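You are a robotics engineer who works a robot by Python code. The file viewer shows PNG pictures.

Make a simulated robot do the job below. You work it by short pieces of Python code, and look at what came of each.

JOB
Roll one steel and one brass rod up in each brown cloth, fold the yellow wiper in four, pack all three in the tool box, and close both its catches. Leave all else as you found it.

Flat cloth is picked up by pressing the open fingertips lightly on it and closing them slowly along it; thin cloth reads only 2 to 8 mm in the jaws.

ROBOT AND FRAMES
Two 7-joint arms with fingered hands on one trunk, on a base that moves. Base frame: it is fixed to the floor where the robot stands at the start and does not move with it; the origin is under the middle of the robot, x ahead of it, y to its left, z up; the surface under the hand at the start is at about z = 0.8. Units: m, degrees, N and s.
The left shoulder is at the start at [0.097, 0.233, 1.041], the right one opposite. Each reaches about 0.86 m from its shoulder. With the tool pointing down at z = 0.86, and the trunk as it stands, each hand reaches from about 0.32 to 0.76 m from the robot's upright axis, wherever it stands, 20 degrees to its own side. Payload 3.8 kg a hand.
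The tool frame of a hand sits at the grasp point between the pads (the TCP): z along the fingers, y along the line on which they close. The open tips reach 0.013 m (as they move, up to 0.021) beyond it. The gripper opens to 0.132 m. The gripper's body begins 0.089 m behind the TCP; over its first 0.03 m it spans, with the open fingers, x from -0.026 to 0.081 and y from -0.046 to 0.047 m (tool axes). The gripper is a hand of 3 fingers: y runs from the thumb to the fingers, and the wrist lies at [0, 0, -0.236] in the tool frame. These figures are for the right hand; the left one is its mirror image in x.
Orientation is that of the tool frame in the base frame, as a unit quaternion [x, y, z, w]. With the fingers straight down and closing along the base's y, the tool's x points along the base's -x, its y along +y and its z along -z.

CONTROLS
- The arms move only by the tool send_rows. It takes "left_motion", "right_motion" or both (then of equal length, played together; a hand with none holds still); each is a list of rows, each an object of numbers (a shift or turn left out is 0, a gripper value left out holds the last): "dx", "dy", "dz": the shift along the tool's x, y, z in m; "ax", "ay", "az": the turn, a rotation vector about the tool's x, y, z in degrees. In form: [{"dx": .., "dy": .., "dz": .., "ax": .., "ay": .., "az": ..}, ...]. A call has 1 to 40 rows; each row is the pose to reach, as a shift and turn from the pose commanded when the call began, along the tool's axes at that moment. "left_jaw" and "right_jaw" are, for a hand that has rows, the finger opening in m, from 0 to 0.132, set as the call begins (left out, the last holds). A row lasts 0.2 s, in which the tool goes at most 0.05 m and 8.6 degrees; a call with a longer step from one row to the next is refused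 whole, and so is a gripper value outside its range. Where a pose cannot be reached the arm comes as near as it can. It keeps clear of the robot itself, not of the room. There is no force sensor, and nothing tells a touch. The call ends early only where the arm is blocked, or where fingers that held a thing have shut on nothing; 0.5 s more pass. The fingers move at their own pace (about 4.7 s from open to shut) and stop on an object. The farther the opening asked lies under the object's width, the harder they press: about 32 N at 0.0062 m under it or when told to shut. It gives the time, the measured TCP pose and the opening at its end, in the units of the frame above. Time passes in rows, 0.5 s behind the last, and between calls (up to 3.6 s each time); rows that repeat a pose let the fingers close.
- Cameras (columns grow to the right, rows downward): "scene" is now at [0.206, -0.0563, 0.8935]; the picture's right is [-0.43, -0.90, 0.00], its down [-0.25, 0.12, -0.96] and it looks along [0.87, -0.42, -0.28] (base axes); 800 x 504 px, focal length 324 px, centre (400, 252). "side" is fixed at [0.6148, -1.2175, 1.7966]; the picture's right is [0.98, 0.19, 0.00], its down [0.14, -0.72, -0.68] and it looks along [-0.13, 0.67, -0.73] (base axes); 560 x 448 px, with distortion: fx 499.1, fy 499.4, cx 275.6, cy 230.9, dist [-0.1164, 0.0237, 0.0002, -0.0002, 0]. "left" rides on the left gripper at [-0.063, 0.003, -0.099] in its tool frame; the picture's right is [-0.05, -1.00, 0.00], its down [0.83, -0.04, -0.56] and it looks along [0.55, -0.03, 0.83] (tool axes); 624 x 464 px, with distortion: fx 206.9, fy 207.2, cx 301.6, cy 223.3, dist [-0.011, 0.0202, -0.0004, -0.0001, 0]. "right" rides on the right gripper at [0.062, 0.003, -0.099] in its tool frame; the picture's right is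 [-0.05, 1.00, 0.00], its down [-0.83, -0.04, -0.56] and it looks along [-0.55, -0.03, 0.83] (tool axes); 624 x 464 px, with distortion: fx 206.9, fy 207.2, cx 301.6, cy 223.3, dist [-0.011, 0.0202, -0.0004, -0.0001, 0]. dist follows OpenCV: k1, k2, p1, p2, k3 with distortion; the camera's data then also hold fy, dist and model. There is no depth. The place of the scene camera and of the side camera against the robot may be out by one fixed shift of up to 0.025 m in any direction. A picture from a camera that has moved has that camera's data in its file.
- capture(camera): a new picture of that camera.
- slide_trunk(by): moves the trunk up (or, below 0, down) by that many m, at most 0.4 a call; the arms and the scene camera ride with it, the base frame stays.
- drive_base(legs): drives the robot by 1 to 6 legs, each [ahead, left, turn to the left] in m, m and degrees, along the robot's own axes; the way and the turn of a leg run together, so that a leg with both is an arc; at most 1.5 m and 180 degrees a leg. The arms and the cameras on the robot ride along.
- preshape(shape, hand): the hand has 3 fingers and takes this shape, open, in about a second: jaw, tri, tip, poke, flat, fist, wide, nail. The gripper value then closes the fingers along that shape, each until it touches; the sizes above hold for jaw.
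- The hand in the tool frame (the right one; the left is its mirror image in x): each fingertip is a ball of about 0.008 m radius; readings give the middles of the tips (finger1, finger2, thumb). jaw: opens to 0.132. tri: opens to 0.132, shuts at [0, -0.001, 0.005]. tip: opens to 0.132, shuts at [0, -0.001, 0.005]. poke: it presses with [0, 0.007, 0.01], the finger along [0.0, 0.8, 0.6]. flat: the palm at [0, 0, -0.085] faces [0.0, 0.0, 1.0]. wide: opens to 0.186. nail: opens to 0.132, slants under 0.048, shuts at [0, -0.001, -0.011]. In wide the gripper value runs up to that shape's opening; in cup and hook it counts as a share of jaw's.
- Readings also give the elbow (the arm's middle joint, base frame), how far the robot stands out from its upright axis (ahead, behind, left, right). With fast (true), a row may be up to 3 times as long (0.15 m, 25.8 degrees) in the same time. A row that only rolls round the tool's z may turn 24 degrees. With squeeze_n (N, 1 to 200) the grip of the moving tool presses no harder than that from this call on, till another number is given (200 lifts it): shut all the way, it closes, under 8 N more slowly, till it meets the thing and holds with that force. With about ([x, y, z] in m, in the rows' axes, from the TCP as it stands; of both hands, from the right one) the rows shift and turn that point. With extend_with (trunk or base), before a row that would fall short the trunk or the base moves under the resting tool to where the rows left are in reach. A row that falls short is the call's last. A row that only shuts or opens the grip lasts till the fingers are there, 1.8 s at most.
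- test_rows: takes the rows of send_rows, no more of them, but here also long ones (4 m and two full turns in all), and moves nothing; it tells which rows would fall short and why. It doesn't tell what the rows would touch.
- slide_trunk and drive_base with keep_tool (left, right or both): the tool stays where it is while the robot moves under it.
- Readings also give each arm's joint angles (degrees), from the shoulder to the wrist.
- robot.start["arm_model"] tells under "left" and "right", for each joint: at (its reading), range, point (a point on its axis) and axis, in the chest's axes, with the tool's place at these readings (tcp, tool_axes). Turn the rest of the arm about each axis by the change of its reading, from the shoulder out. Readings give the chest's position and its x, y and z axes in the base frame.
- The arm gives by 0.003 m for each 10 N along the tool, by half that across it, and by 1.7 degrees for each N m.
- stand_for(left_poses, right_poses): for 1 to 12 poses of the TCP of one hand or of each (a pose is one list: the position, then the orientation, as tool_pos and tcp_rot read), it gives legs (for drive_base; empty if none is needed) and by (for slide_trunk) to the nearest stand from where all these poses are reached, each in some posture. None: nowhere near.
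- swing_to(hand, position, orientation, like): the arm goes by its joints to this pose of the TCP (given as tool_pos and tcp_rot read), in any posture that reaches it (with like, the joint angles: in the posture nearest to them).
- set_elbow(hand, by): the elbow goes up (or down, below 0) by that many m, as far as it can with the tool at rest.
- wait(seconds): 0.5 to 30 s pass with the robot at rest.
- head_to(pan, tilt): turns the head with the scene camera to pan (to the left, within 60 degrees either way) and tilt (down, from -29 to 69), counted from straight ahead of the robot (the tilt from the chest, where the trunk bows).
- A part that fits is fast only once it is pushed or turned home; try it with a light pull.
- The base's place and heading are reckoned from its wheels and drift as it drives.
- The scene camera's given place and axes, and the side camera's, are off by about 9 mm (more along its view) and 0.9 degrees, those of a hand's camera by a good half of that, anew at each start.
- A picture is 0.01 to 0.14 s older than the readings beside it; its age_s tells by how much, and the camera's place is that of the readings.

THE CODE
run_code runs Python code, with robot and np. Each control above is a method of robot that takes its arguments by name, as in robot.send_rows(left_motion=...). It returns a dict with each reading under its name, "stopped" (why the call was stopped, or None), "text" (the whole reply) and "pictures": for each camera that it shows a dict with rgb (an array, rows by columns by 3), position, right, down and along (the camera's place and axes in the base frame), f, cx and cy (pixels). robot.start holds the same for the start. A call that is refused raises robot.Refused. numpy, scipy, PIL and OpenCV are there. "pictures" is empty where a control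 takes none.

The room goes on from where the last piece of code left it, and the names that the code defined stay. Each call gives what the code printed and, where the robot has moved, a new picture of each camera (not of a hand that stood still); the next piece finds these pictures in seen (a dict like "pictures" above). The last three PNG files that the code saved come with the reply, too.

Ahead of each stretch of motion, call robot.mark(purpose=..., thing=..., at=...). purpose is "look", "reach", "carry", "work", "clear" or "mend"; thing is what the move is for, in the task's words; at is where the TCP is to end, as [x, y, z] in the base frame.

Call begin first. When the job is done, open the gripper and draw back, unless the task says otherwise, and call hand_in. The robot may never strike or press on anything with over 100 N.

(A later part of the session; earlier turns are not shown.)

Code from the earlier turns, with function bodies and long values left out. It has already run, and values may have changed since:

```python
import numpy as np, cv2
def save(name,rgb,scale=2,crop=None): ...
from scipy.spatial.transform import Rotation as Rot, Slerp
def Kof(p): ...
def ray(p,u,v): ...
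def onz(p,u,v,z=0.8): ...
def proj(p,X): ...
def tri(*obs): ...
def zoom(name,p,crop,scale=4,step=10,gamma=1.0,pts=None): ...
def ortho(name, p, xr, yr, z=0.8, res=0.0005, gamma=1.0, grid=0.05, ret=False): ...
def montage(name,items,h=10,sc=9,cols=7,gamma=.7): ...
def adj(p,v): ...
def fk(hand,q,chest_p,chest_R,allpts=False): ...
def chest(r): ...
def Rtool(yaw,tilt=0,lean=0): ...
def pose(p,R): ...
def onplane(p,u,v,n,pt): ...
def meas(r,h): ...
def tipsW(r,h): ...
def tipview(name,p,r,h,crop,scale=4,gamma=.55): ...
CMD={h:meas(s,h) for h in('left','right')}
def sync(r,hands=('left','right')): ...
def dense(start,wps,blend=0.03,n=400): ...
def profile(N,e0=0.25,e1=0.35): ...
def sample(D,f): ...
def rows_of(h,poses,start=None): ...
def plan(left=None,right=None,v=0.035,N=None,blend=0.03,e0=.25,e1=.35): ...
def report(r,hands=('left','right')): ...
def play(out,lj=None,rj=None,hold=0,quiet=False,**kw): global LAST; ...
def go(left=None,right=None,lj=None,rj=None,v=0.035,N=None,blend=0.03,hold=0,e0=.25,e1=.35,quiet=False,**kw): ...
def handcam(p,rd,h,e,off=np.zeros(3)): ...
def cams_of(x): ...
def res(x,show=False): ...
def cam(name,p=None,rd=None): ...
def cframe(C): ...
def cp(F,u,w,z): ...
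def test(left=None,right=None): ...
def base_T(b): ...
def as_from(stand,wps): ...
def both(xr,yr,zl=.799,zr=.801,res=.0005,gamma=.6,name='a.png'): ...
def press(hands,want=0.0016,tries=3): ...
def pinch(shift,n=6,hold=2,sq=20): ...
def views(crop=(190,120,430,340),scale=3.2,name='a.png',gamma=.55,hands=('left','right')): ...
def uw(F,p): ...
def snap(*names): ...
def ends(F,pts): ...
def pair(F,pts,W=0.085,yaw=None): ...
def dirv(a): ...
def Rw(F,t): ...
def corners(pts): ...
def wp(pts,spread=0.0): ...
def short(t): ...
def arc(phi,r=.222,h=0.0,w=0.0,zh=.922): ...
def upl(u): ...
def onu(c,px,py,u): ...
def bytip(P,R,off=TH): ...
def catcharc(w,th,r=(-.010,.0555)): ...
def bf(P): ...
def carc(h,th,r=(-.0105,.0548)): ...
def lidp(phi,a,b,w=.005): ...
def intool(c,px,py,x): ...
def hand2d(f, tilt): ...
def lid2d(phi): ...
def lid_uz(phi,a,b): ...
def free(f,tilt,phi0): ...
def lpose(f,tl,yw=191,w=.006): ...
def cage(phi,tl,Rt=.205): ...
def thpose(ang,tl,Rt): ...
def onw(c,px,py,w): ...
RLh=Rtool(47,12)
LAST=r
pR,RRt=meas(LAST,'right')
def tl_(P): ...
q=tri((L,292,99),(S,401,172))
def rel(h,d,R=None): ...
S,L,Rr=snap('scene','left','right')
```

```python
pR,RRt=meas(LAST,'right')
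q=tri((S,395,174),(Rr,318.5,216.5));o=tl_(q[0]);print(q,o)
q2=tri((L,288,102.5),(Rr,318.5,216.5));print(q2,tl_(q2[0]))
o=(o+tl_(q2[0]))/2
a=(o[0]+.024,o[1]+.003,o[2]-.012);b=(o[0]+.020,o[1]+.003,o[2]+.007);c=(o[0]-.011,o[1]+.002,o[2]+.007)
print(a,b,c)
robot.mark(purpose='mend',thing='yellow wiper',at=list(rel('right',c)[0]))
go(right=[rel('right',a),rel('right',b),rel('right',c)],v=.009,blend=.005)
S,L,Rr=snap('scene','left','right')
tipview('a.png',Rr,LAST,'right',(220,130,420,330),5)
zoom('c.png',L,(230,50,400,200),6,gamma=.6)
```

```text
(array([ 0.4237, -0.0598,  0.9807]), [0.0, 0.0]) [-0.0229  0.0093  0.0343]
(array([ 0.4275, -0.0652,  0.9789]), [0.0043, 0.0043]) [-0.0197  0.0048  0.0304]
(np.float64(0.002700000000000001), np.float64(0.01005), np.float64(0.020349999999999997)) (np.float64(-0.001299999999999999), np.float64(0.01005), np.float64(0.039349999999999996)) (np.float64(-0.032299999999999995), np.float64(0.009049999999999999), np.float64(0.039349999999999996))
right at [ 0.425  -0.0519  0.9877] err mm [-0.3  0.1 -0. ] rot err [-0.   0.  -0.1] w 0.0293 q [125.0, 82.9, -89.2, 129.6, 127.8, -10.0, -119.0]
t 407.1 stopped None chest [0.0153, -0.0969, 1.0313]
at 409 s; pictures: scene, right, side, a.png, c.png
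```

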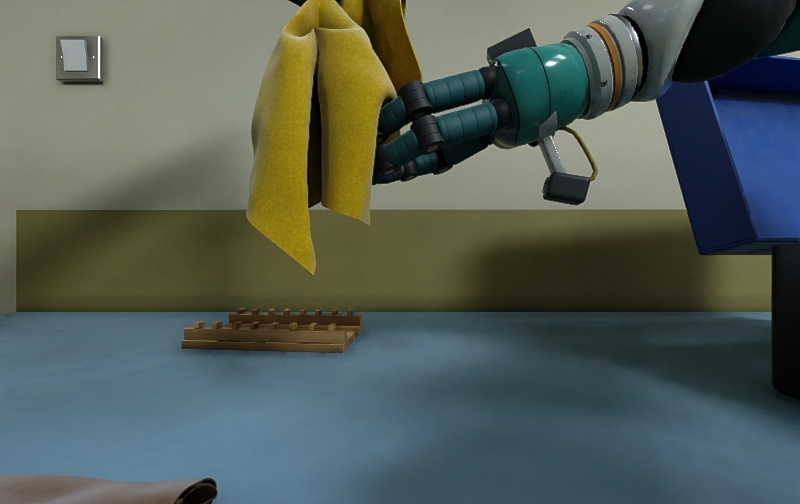

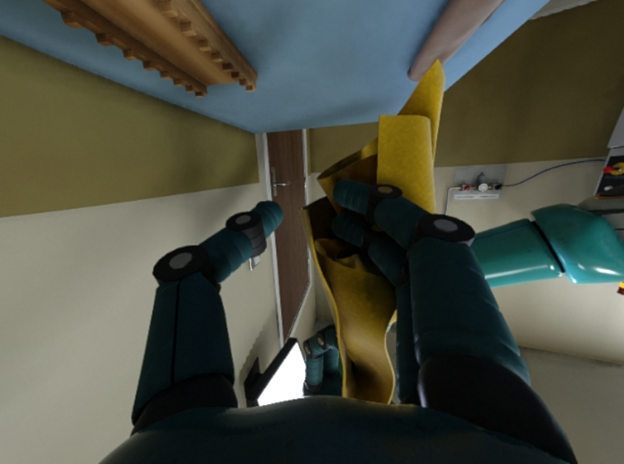

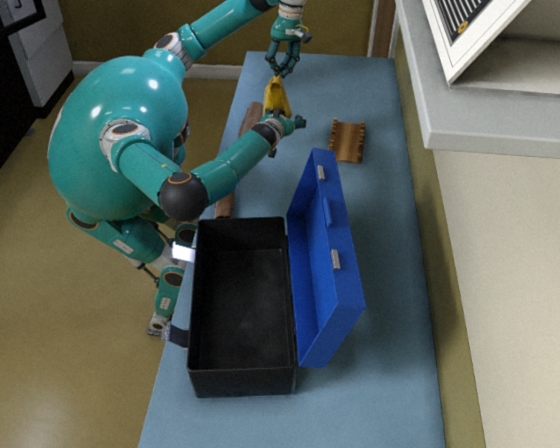

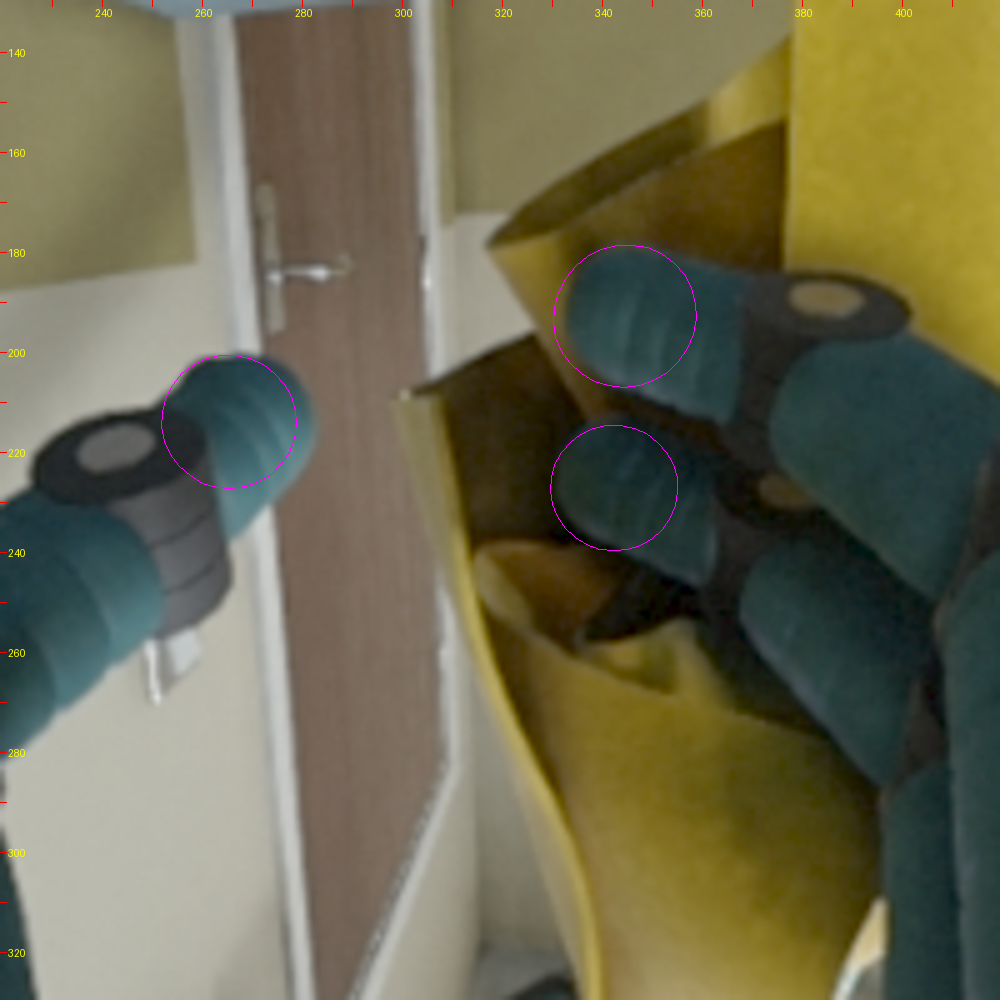

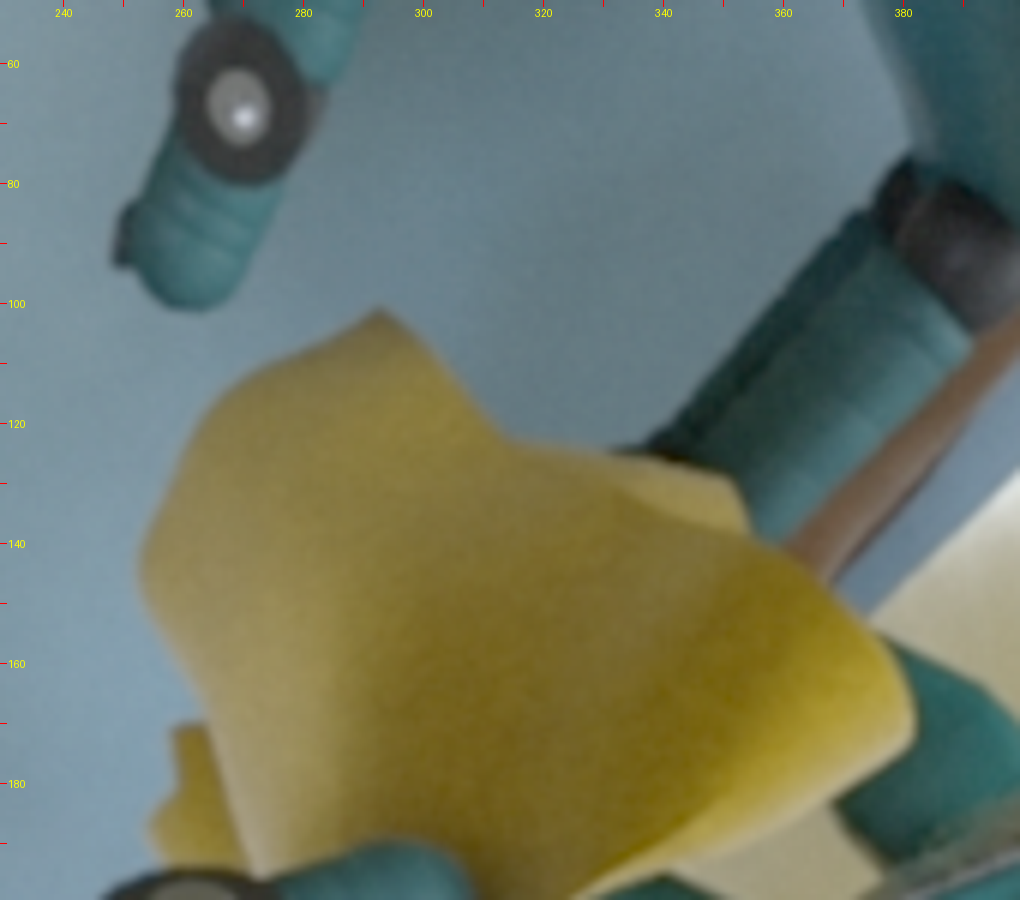

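```python
pR,RRt=meas(LAST,'right');q=tri((L,293,101),(Rr,307,209));print(tl_(q[0]),q[1])
robot.mark(purpose='mend',thing='yellow wiper',at=list(CMD['right'][0]))
d=CMD['right'][1]@np.array([0,-.002,.002])
pinch({'right':d},n=5,hold=2,sq=20)
S,L,Rr=snap('scene','left','right')
tipview('a.png',Rr,LAST,'right',(220,130,420,330),5)
zoom('c.png',L,(230,50,400,200),6,gamma=.6)
```

```text
[ 0.0132 -0.0033 -0.0134] [0.0038, 0.0038]
right at [ 0.4277 -0.0502  0.9876] err mm [0.2 0.2 0.6] rot err [ 0.1  0.1 -0.1] w 0.0 q [124.7, 82.4, -88.8, 129.0, 127.7, -10.2, -118.9]
t 412.7 stopped None chest [0.0154, -0.0969, 1.0313]
at 414 s; pictures: scene, right, side, a.png, c.png
```

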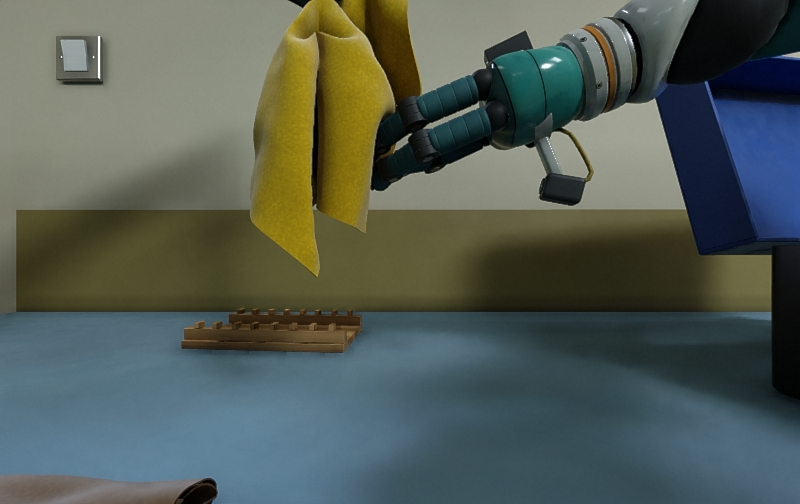

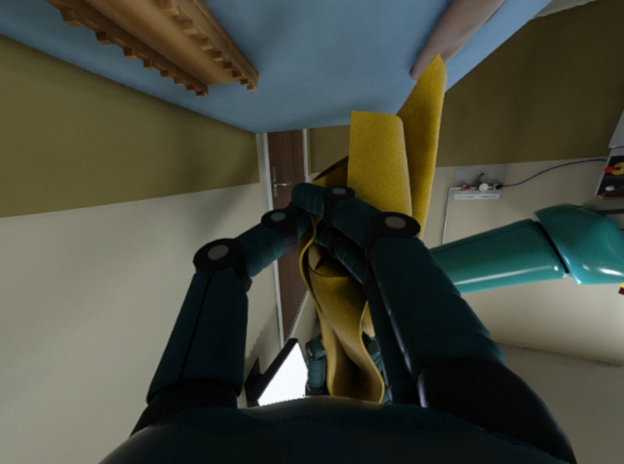

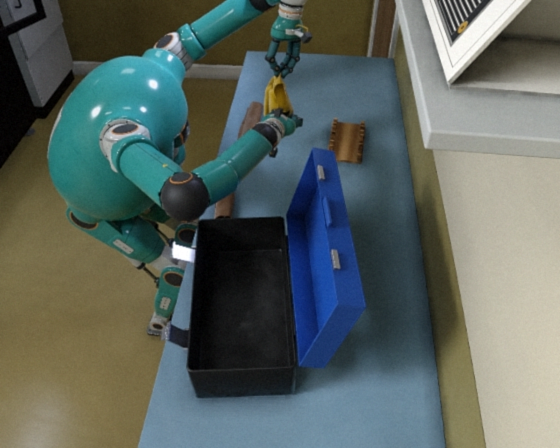

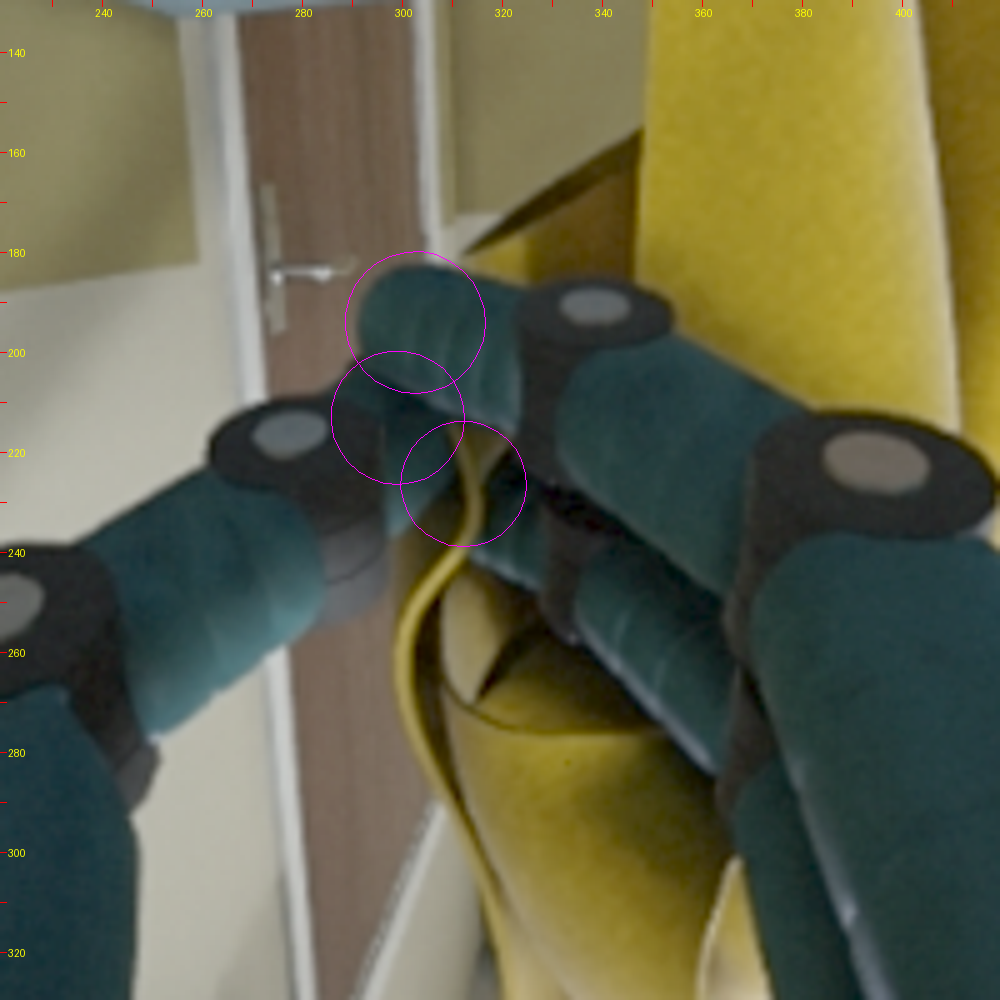

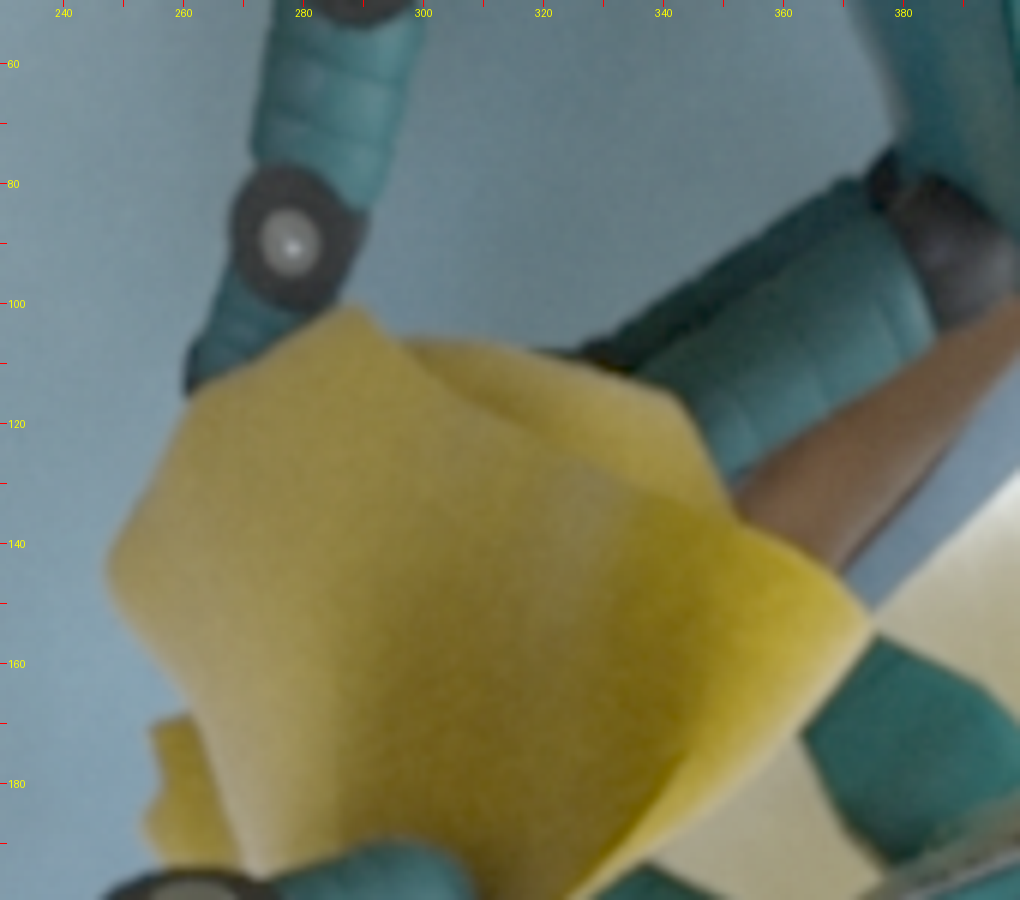

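```python
w1=[((.44,-.10,1.03),Rtool(174,0,-62)),((.445,-.122,1.085),Rtool(176,0,-52))]
l1=[((.40,-.02,1.095),RLh),((.40,-.02,1.085),RLh)]
w2=[((.445,-.125,1.12),Rtool(178,0,-50)),((.445,-.125,1.16),Rtool(180,0,-48))]
l2=[((.40,.03,1.115),Rtool(90,8,8)),((.42,.10,1.02),Rtool(184,0,45))]
print(short(test(left=l1+l2,right=w1+w2)))
robot.mark(purpose='mend',thing='yellow wiper',at=list(w1[-1][0]))
go(left=l1,right=w1,v=.02)
S,L,Rr=snap('scene','left','right')
```

```text
every row is in reach
left at [ 0.3999 -0.02    1.0849] err mm [-0.1  0.  -0.1] rot err [ 0.  -0.  -0.1] w 0.0 q [141.9, 53.6, -66.3, 86.7, -53.0, 107.1, -61.5]
right at [ 0.4448 -0.1221  1.0854] err mm [-0.2 -0.1  0.4] rot err [0.2 0.1 0.2] w 0.0 q [138.5, 86.0, -79.7, 111.4, 139.4, -53.2, -119.0]
t 421.5 stopped None chest [0.0155, -0.097, 1.031]
at 423 s; pictures: scene, right, left, side
```

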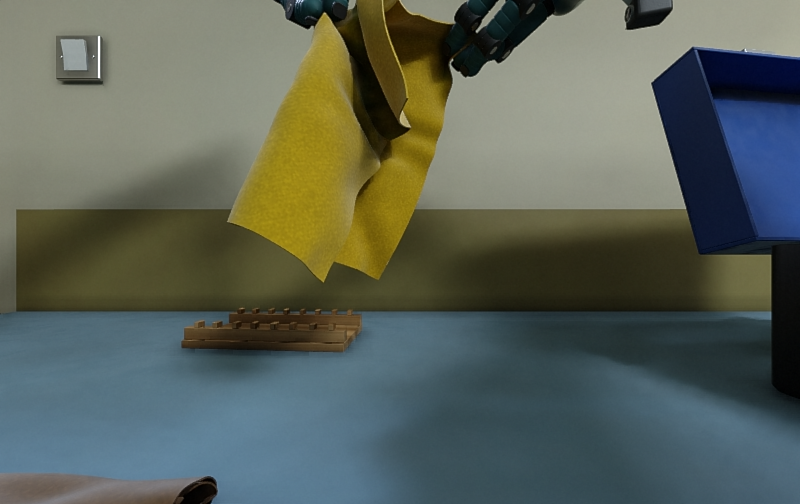

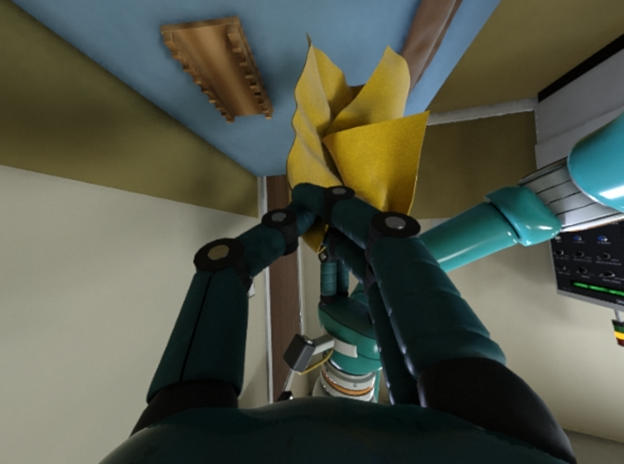

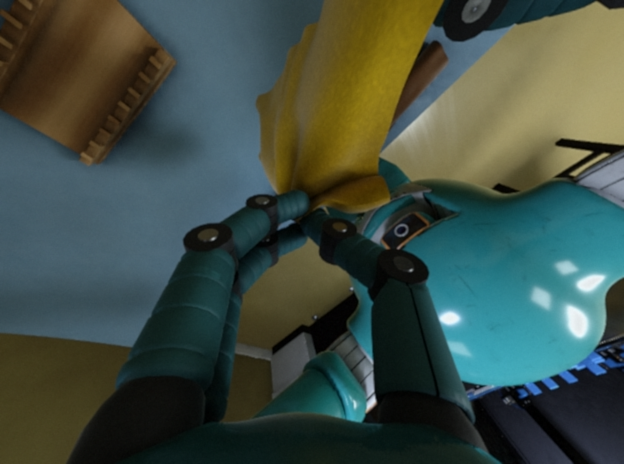

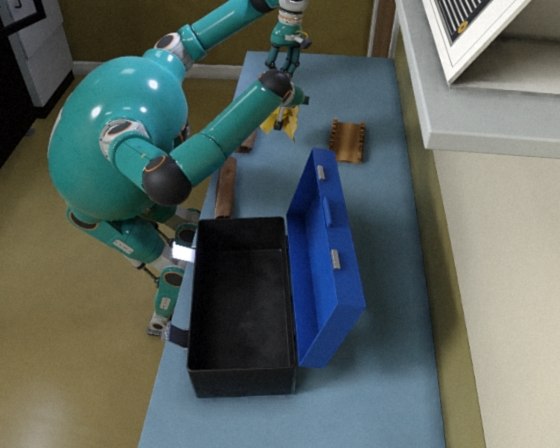

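```python
robot.mark(purpose='mend',thing='yellow wiper',at=list(l2[-1][0]))
play({'left':[(CMD['left'][0]+np.array([0,.001,.003])*i,RLh) for i in range(1,5)]},lj=.04)
l2=[((.40,.04,1.115),Rtool(90,8,10)),((.42,.10,1.00),Rtool(184,0,55))]
go(left=l2,right=w2,v=.03)
S,L,Rr,D=snap('scene','left','right','side')
zoom('a.png',S,(300,0,560,330),3.4,gamma=.6)
zoom('b.png',L,(180,60,430,400),3,gamma=.6)
```

```text
left at [ 0.3999 -0.0163  1.0969] err mm [-0.1 -0.3 -0.1] rot err [ 0.  -0.  -0.1] w 0.0405 q [142.8, 53.5, -65.8, 84.9, -52.6, 108.8, -62.0]
t 424.1 stopped None chest [0.0154, -0.0969, 1.031]
left at [0.42   0.1002 1.    ] err mm [-0.   0.2  0. ] rot err [-0.  -0.1 -0.1] w 0.0406 q [123.0, 98.5, -82.8, 109.6, -25.8, 60.4, 24.5]
right at [ 0.4449 -0.125   1.1601] err mm [-0.1  0.   0.1] rot err [ 0.1 -0.4  0. ] w 0.0 q [145.8, 79.4, -76.2, 97.0, 142.5, -69.6, -119.0]
t 429.7 stopped None chest [0.0155, -0.0969, 1.0312]
at 431 s; pictures: scene, right, left, side, a.png, b.png
```

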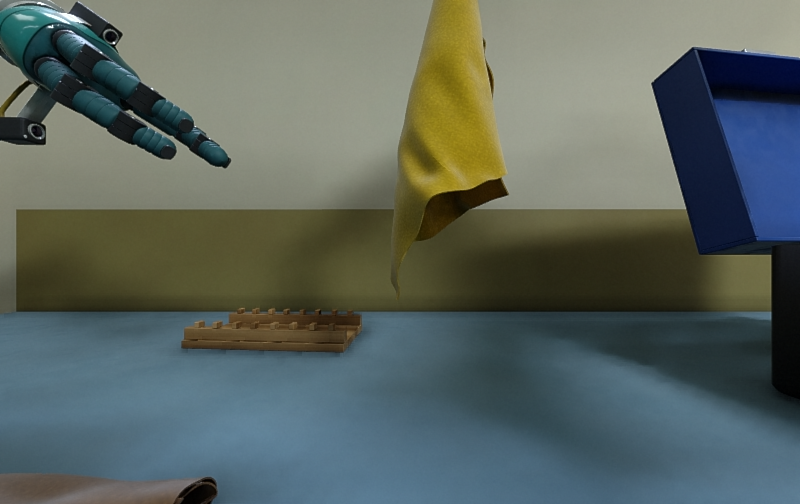

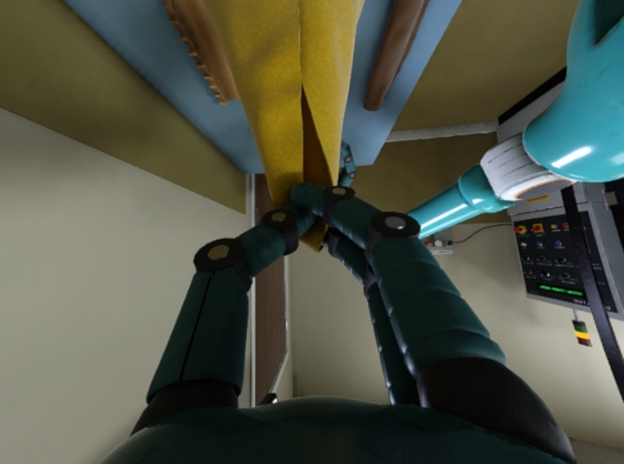

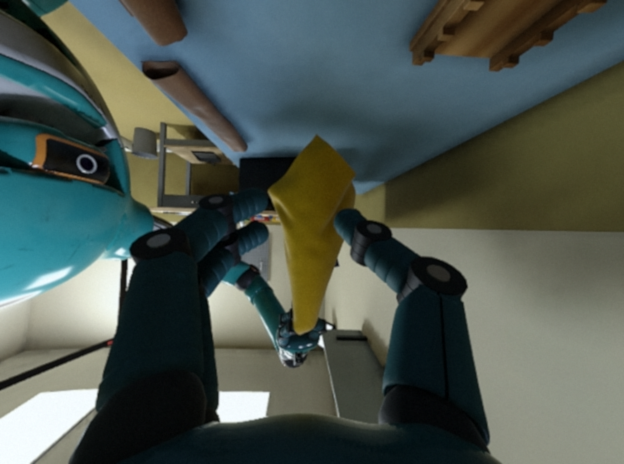

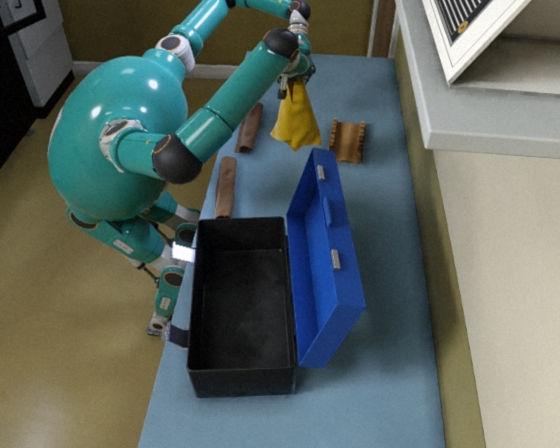

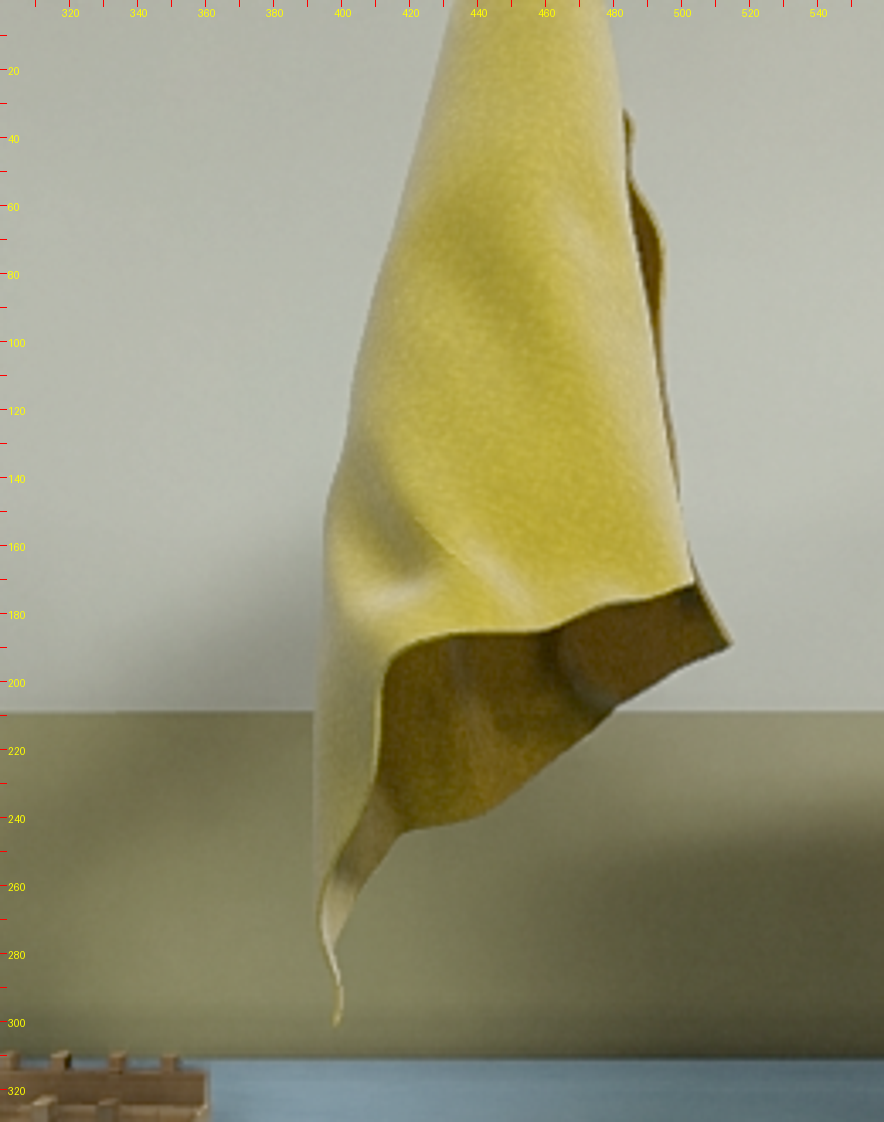

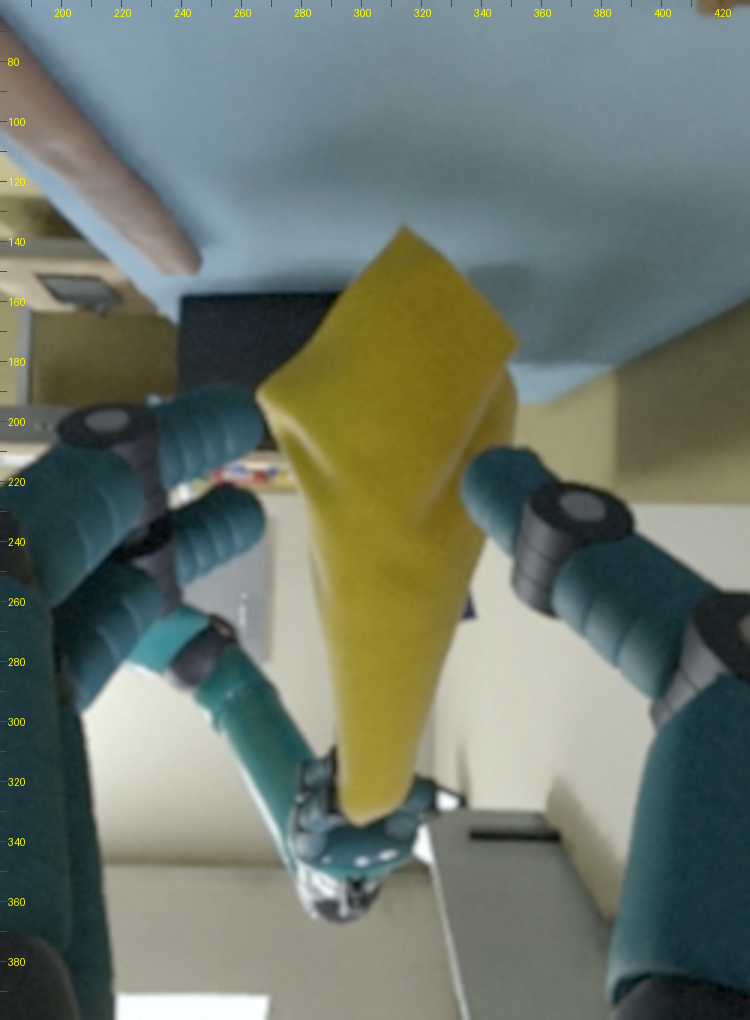

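```python
Rn=CMD['right'][1]
for k,a,b in(('near',(504,171),(299,128)),):
    pass
zoom('a.png',D,(260,70,340,160),10,gamma=.7)
zoom('b.png',Rr,(170,0,400,260),4,gamma=.6)
def Rz(t): return Rot.from_euler('z',t,degrees=True).as_matrix()
for P in((.50,-.08,1.15),(.54,-.08,1.15),(.50,-.12,1.13)):
  for th in(-90,-110,-130):
    for ln in(-48,-35):
        ws=[(np.array(P),Rz(th/2)@Rtool(180,0,ln)),(np.array(P),Rz(th)@Rtool(180,0,ln))]
        print(P,th,ln,short(test(right=ws))[:130])
```

```text
(0.5, -0.08, 1.15) -90 -48 every row is in reach
(0.5, -0.08, 1.15) -90 -35 every row is in reach
(0.5, -0.08, 1.15) -110 -48 every row is in reach
(0.5, -0.08, 1.15) -110 -35 every row is in reach
(0.5, -0.08, 1.15) -130 -48 every row is in reach
(0.5, -0.08, 1.15) -130 -35 every row is in reach
(0.54, -0.08, 1.15) -90 -48 every row is in reach
(0.54, -0.08, 1.15) -90 -35 every row is in reach
(0.54, -0.08, 1.15) -110 -48 every row is in reach
(0.54, -0.08, 1.15) -110 -35 every row is in reach
(0.54, -0.08, 1.15) -130 -48 every row is in reach
(0.54, -0.08, 1.15) -130 -35 every row is in reach
(0.5, -0.12, 1.13) -90 -48 every row is in reach
(0.5, -0.12, 1.13) -90 -35 every row is in reach
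(0.5, -0.12, 1.13) -110 -48 every row is in reach
(0.5, -0.12, 1.13) -110 -35 every row is in reach
(0.5, -0.12, 1.13) -130 -48 every row is in reach
(0.5, -0.12, 1.13) -130 -35 every row is in reach
at 431 s; pictures: scene, side, a.png, b.png
```

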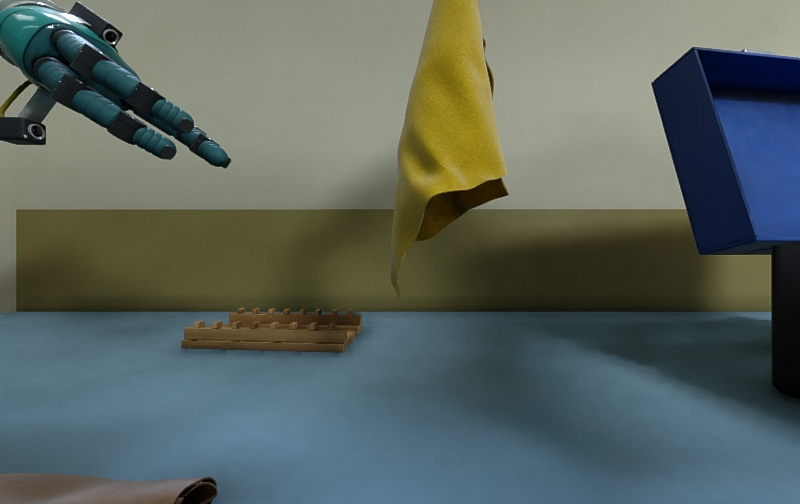

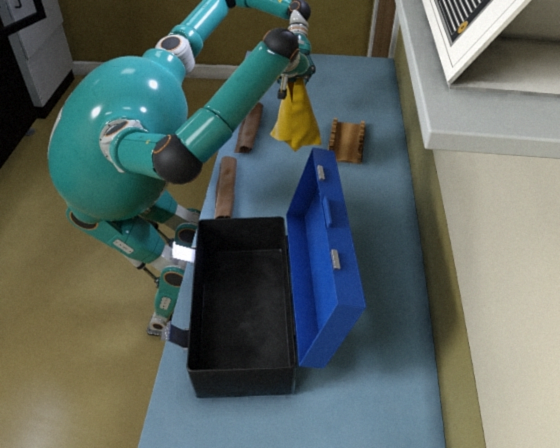

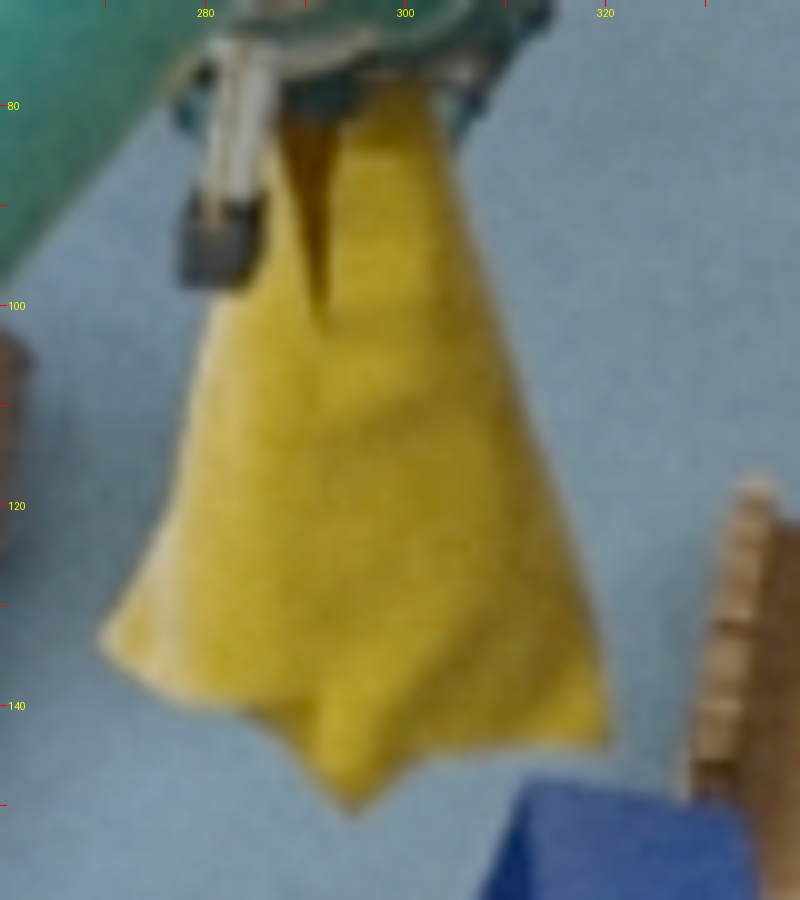

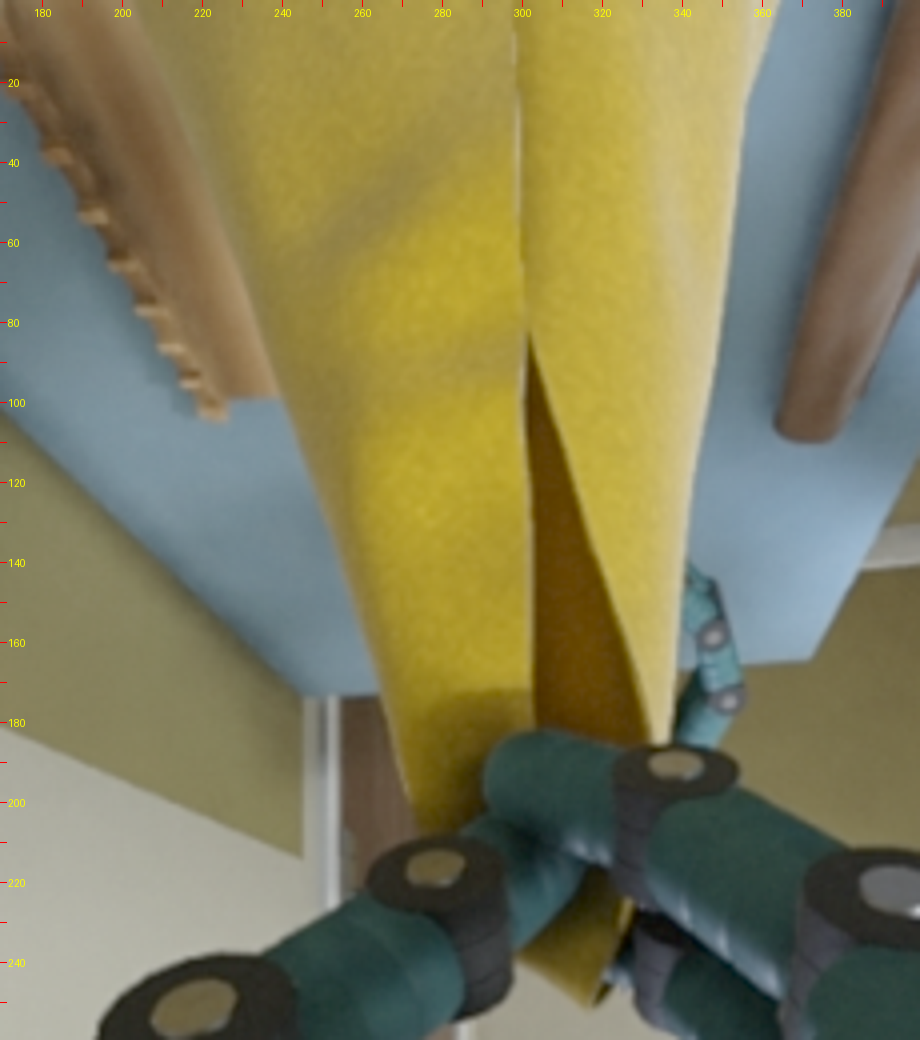

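```python
ws=[((.47,-.11,1.16),Rtool(180,22,-24)),((.50,-.10,1.15),Rtool(180,42,10))]
print(short(test(right=ws)))
robot.mark(purpose='mend',thing='yellow wiper',at=list(ws[-1][0]))
go(right=ws,v=.02)
S,L,Rr,D=snap('scene','left','right','side')
zoom('a.png',S,(290,0,550,330),3.4,gamma=.6)
zoom('b.png',L,(220,60,470,400),3,gamma=.6)
zoom('c.png',D,(270,70,360,170),9,gamma=.7)
```

```text
every row is in reach
right at [ 0.4997 -0.0998  1.15  ] err mm [-0.3  0.2  0. ] rot err [ 0.1  0.1 -0. ] w 0.0 q [161.3, 47.1, -83.5, 94.2, 89.5, -104.0, -95.9]
t 433.3 stopped None chest [0.0158, -0.0966, 1.0297]
at 435 s; pictures: scene, right, side, a.png, b.png, c.png
```

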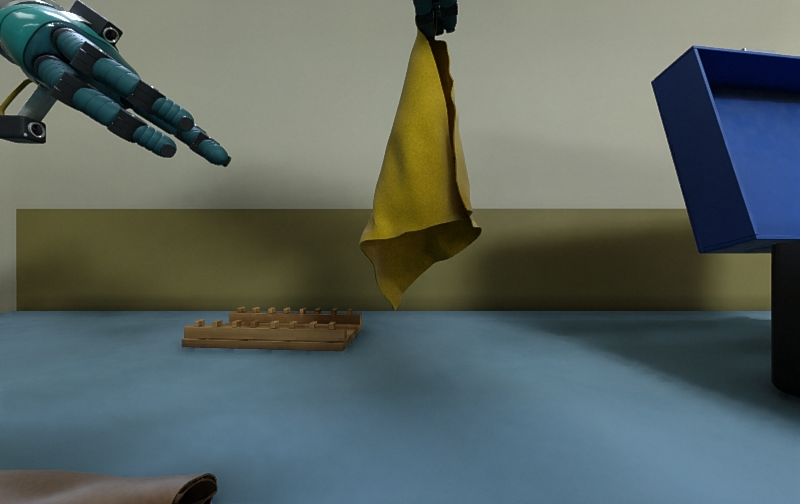

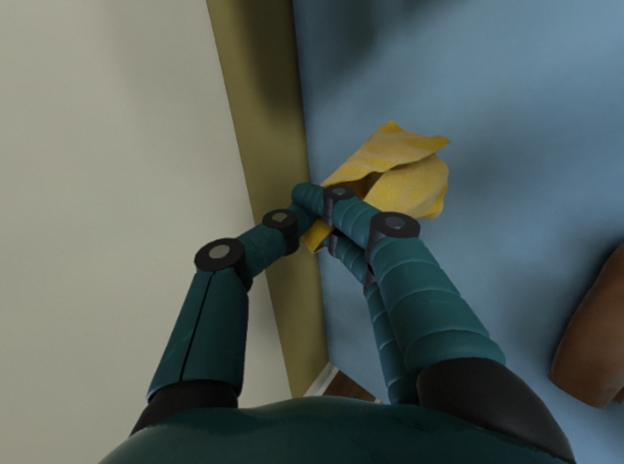

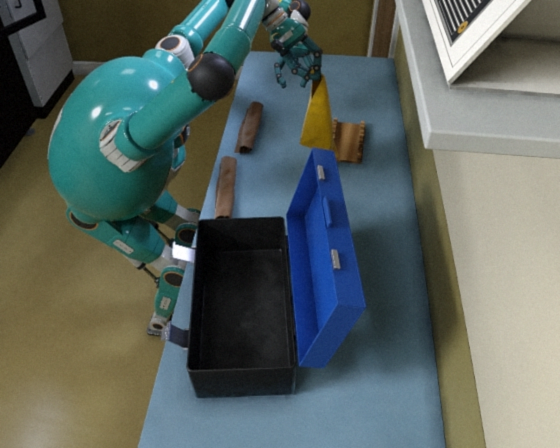

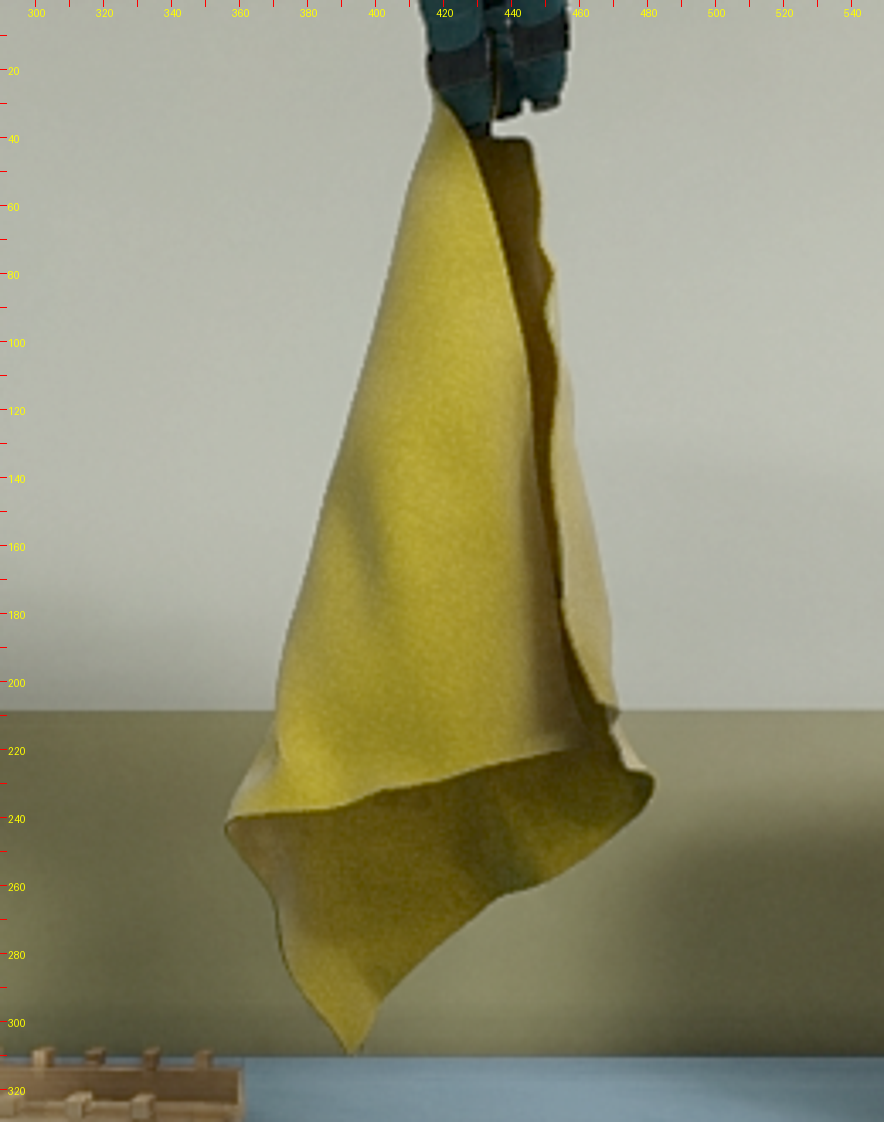

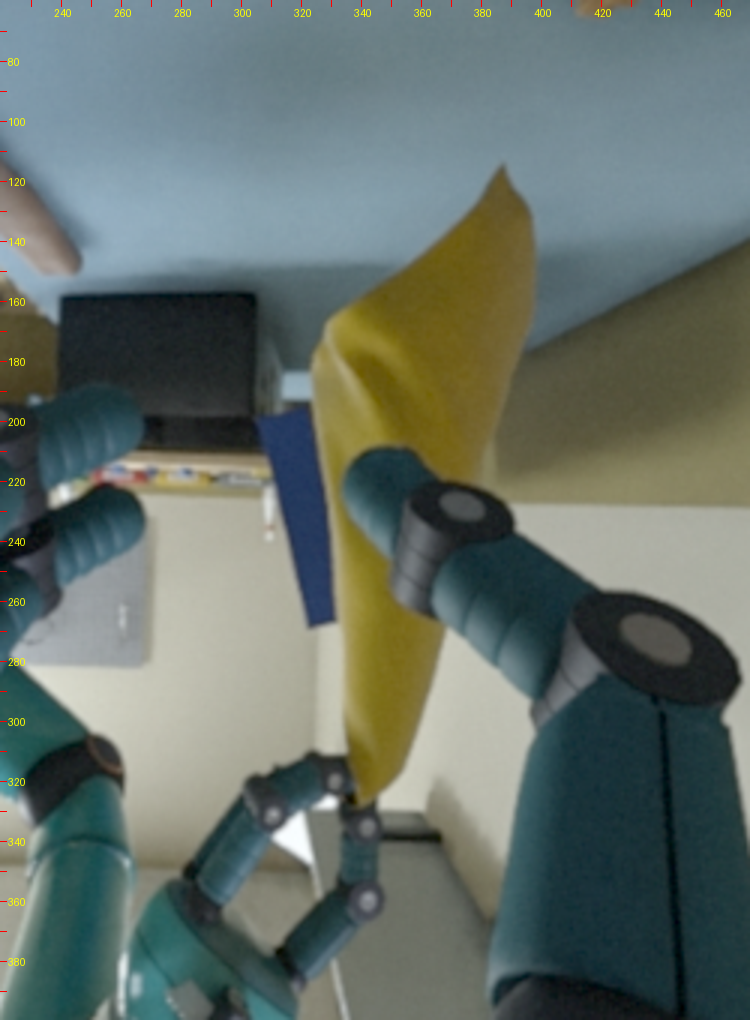

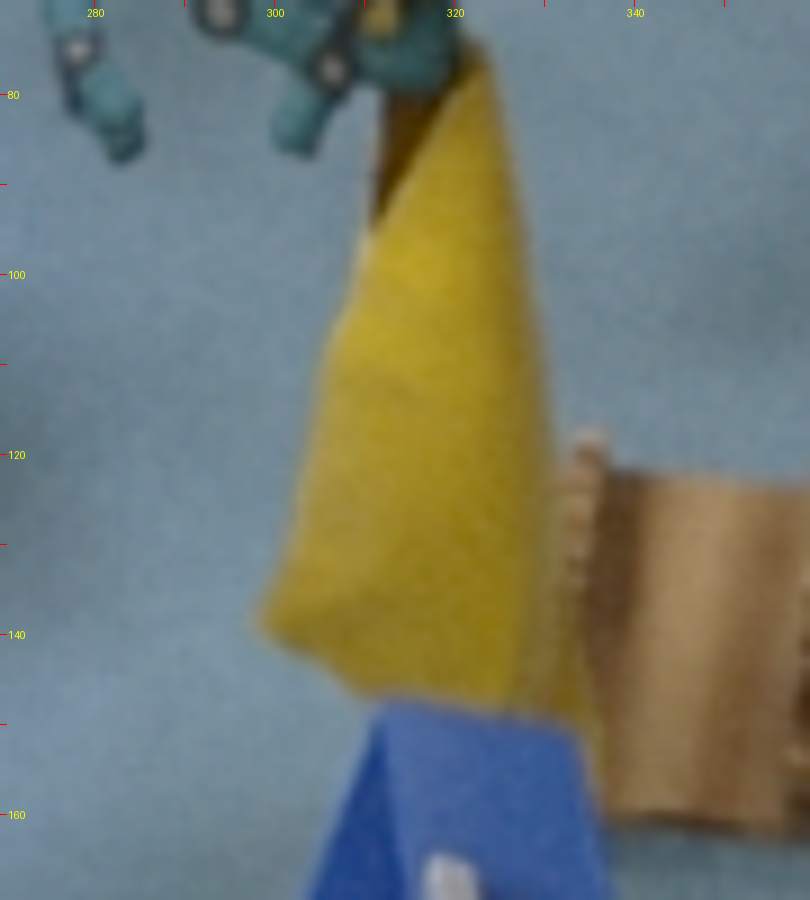

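```python
ws=[((.49,-.10,1.15),Rz(-120)@Rtool(180,0,-38))]
print(short(test(right=ws)))
robot.mark(purpose='mend',thing='yellow wiper',at=list(ws[-1][0]))
go(right=ws,v=.02)
S,L,Rr,D=snap('scene','left','right','side')
zoom('a.png',S,(290,0,550,330),3.4,gamma=.6)
zoom('b.png',L,(220,60,470,400),3,gamma=.6)
zoom('c.png',D,(270,70,360,170),9,gamma=.7)
```

```text
every row is in reach
right at [ 0.4901 -0.0996  1.15  ] err mm [0.1 0.4 0. ] rot err [ 0.2 -0.1  0. ] w 0.0 q [162.9, 40.8, -86.7, 83.5, 95.9, -110.6, 14.0]
t 442.5 stopped None chest [0.0151, -0.0968, 1.0313]
at 445 s; pictures: scene, right, side, a.png, b.png, c.png
```

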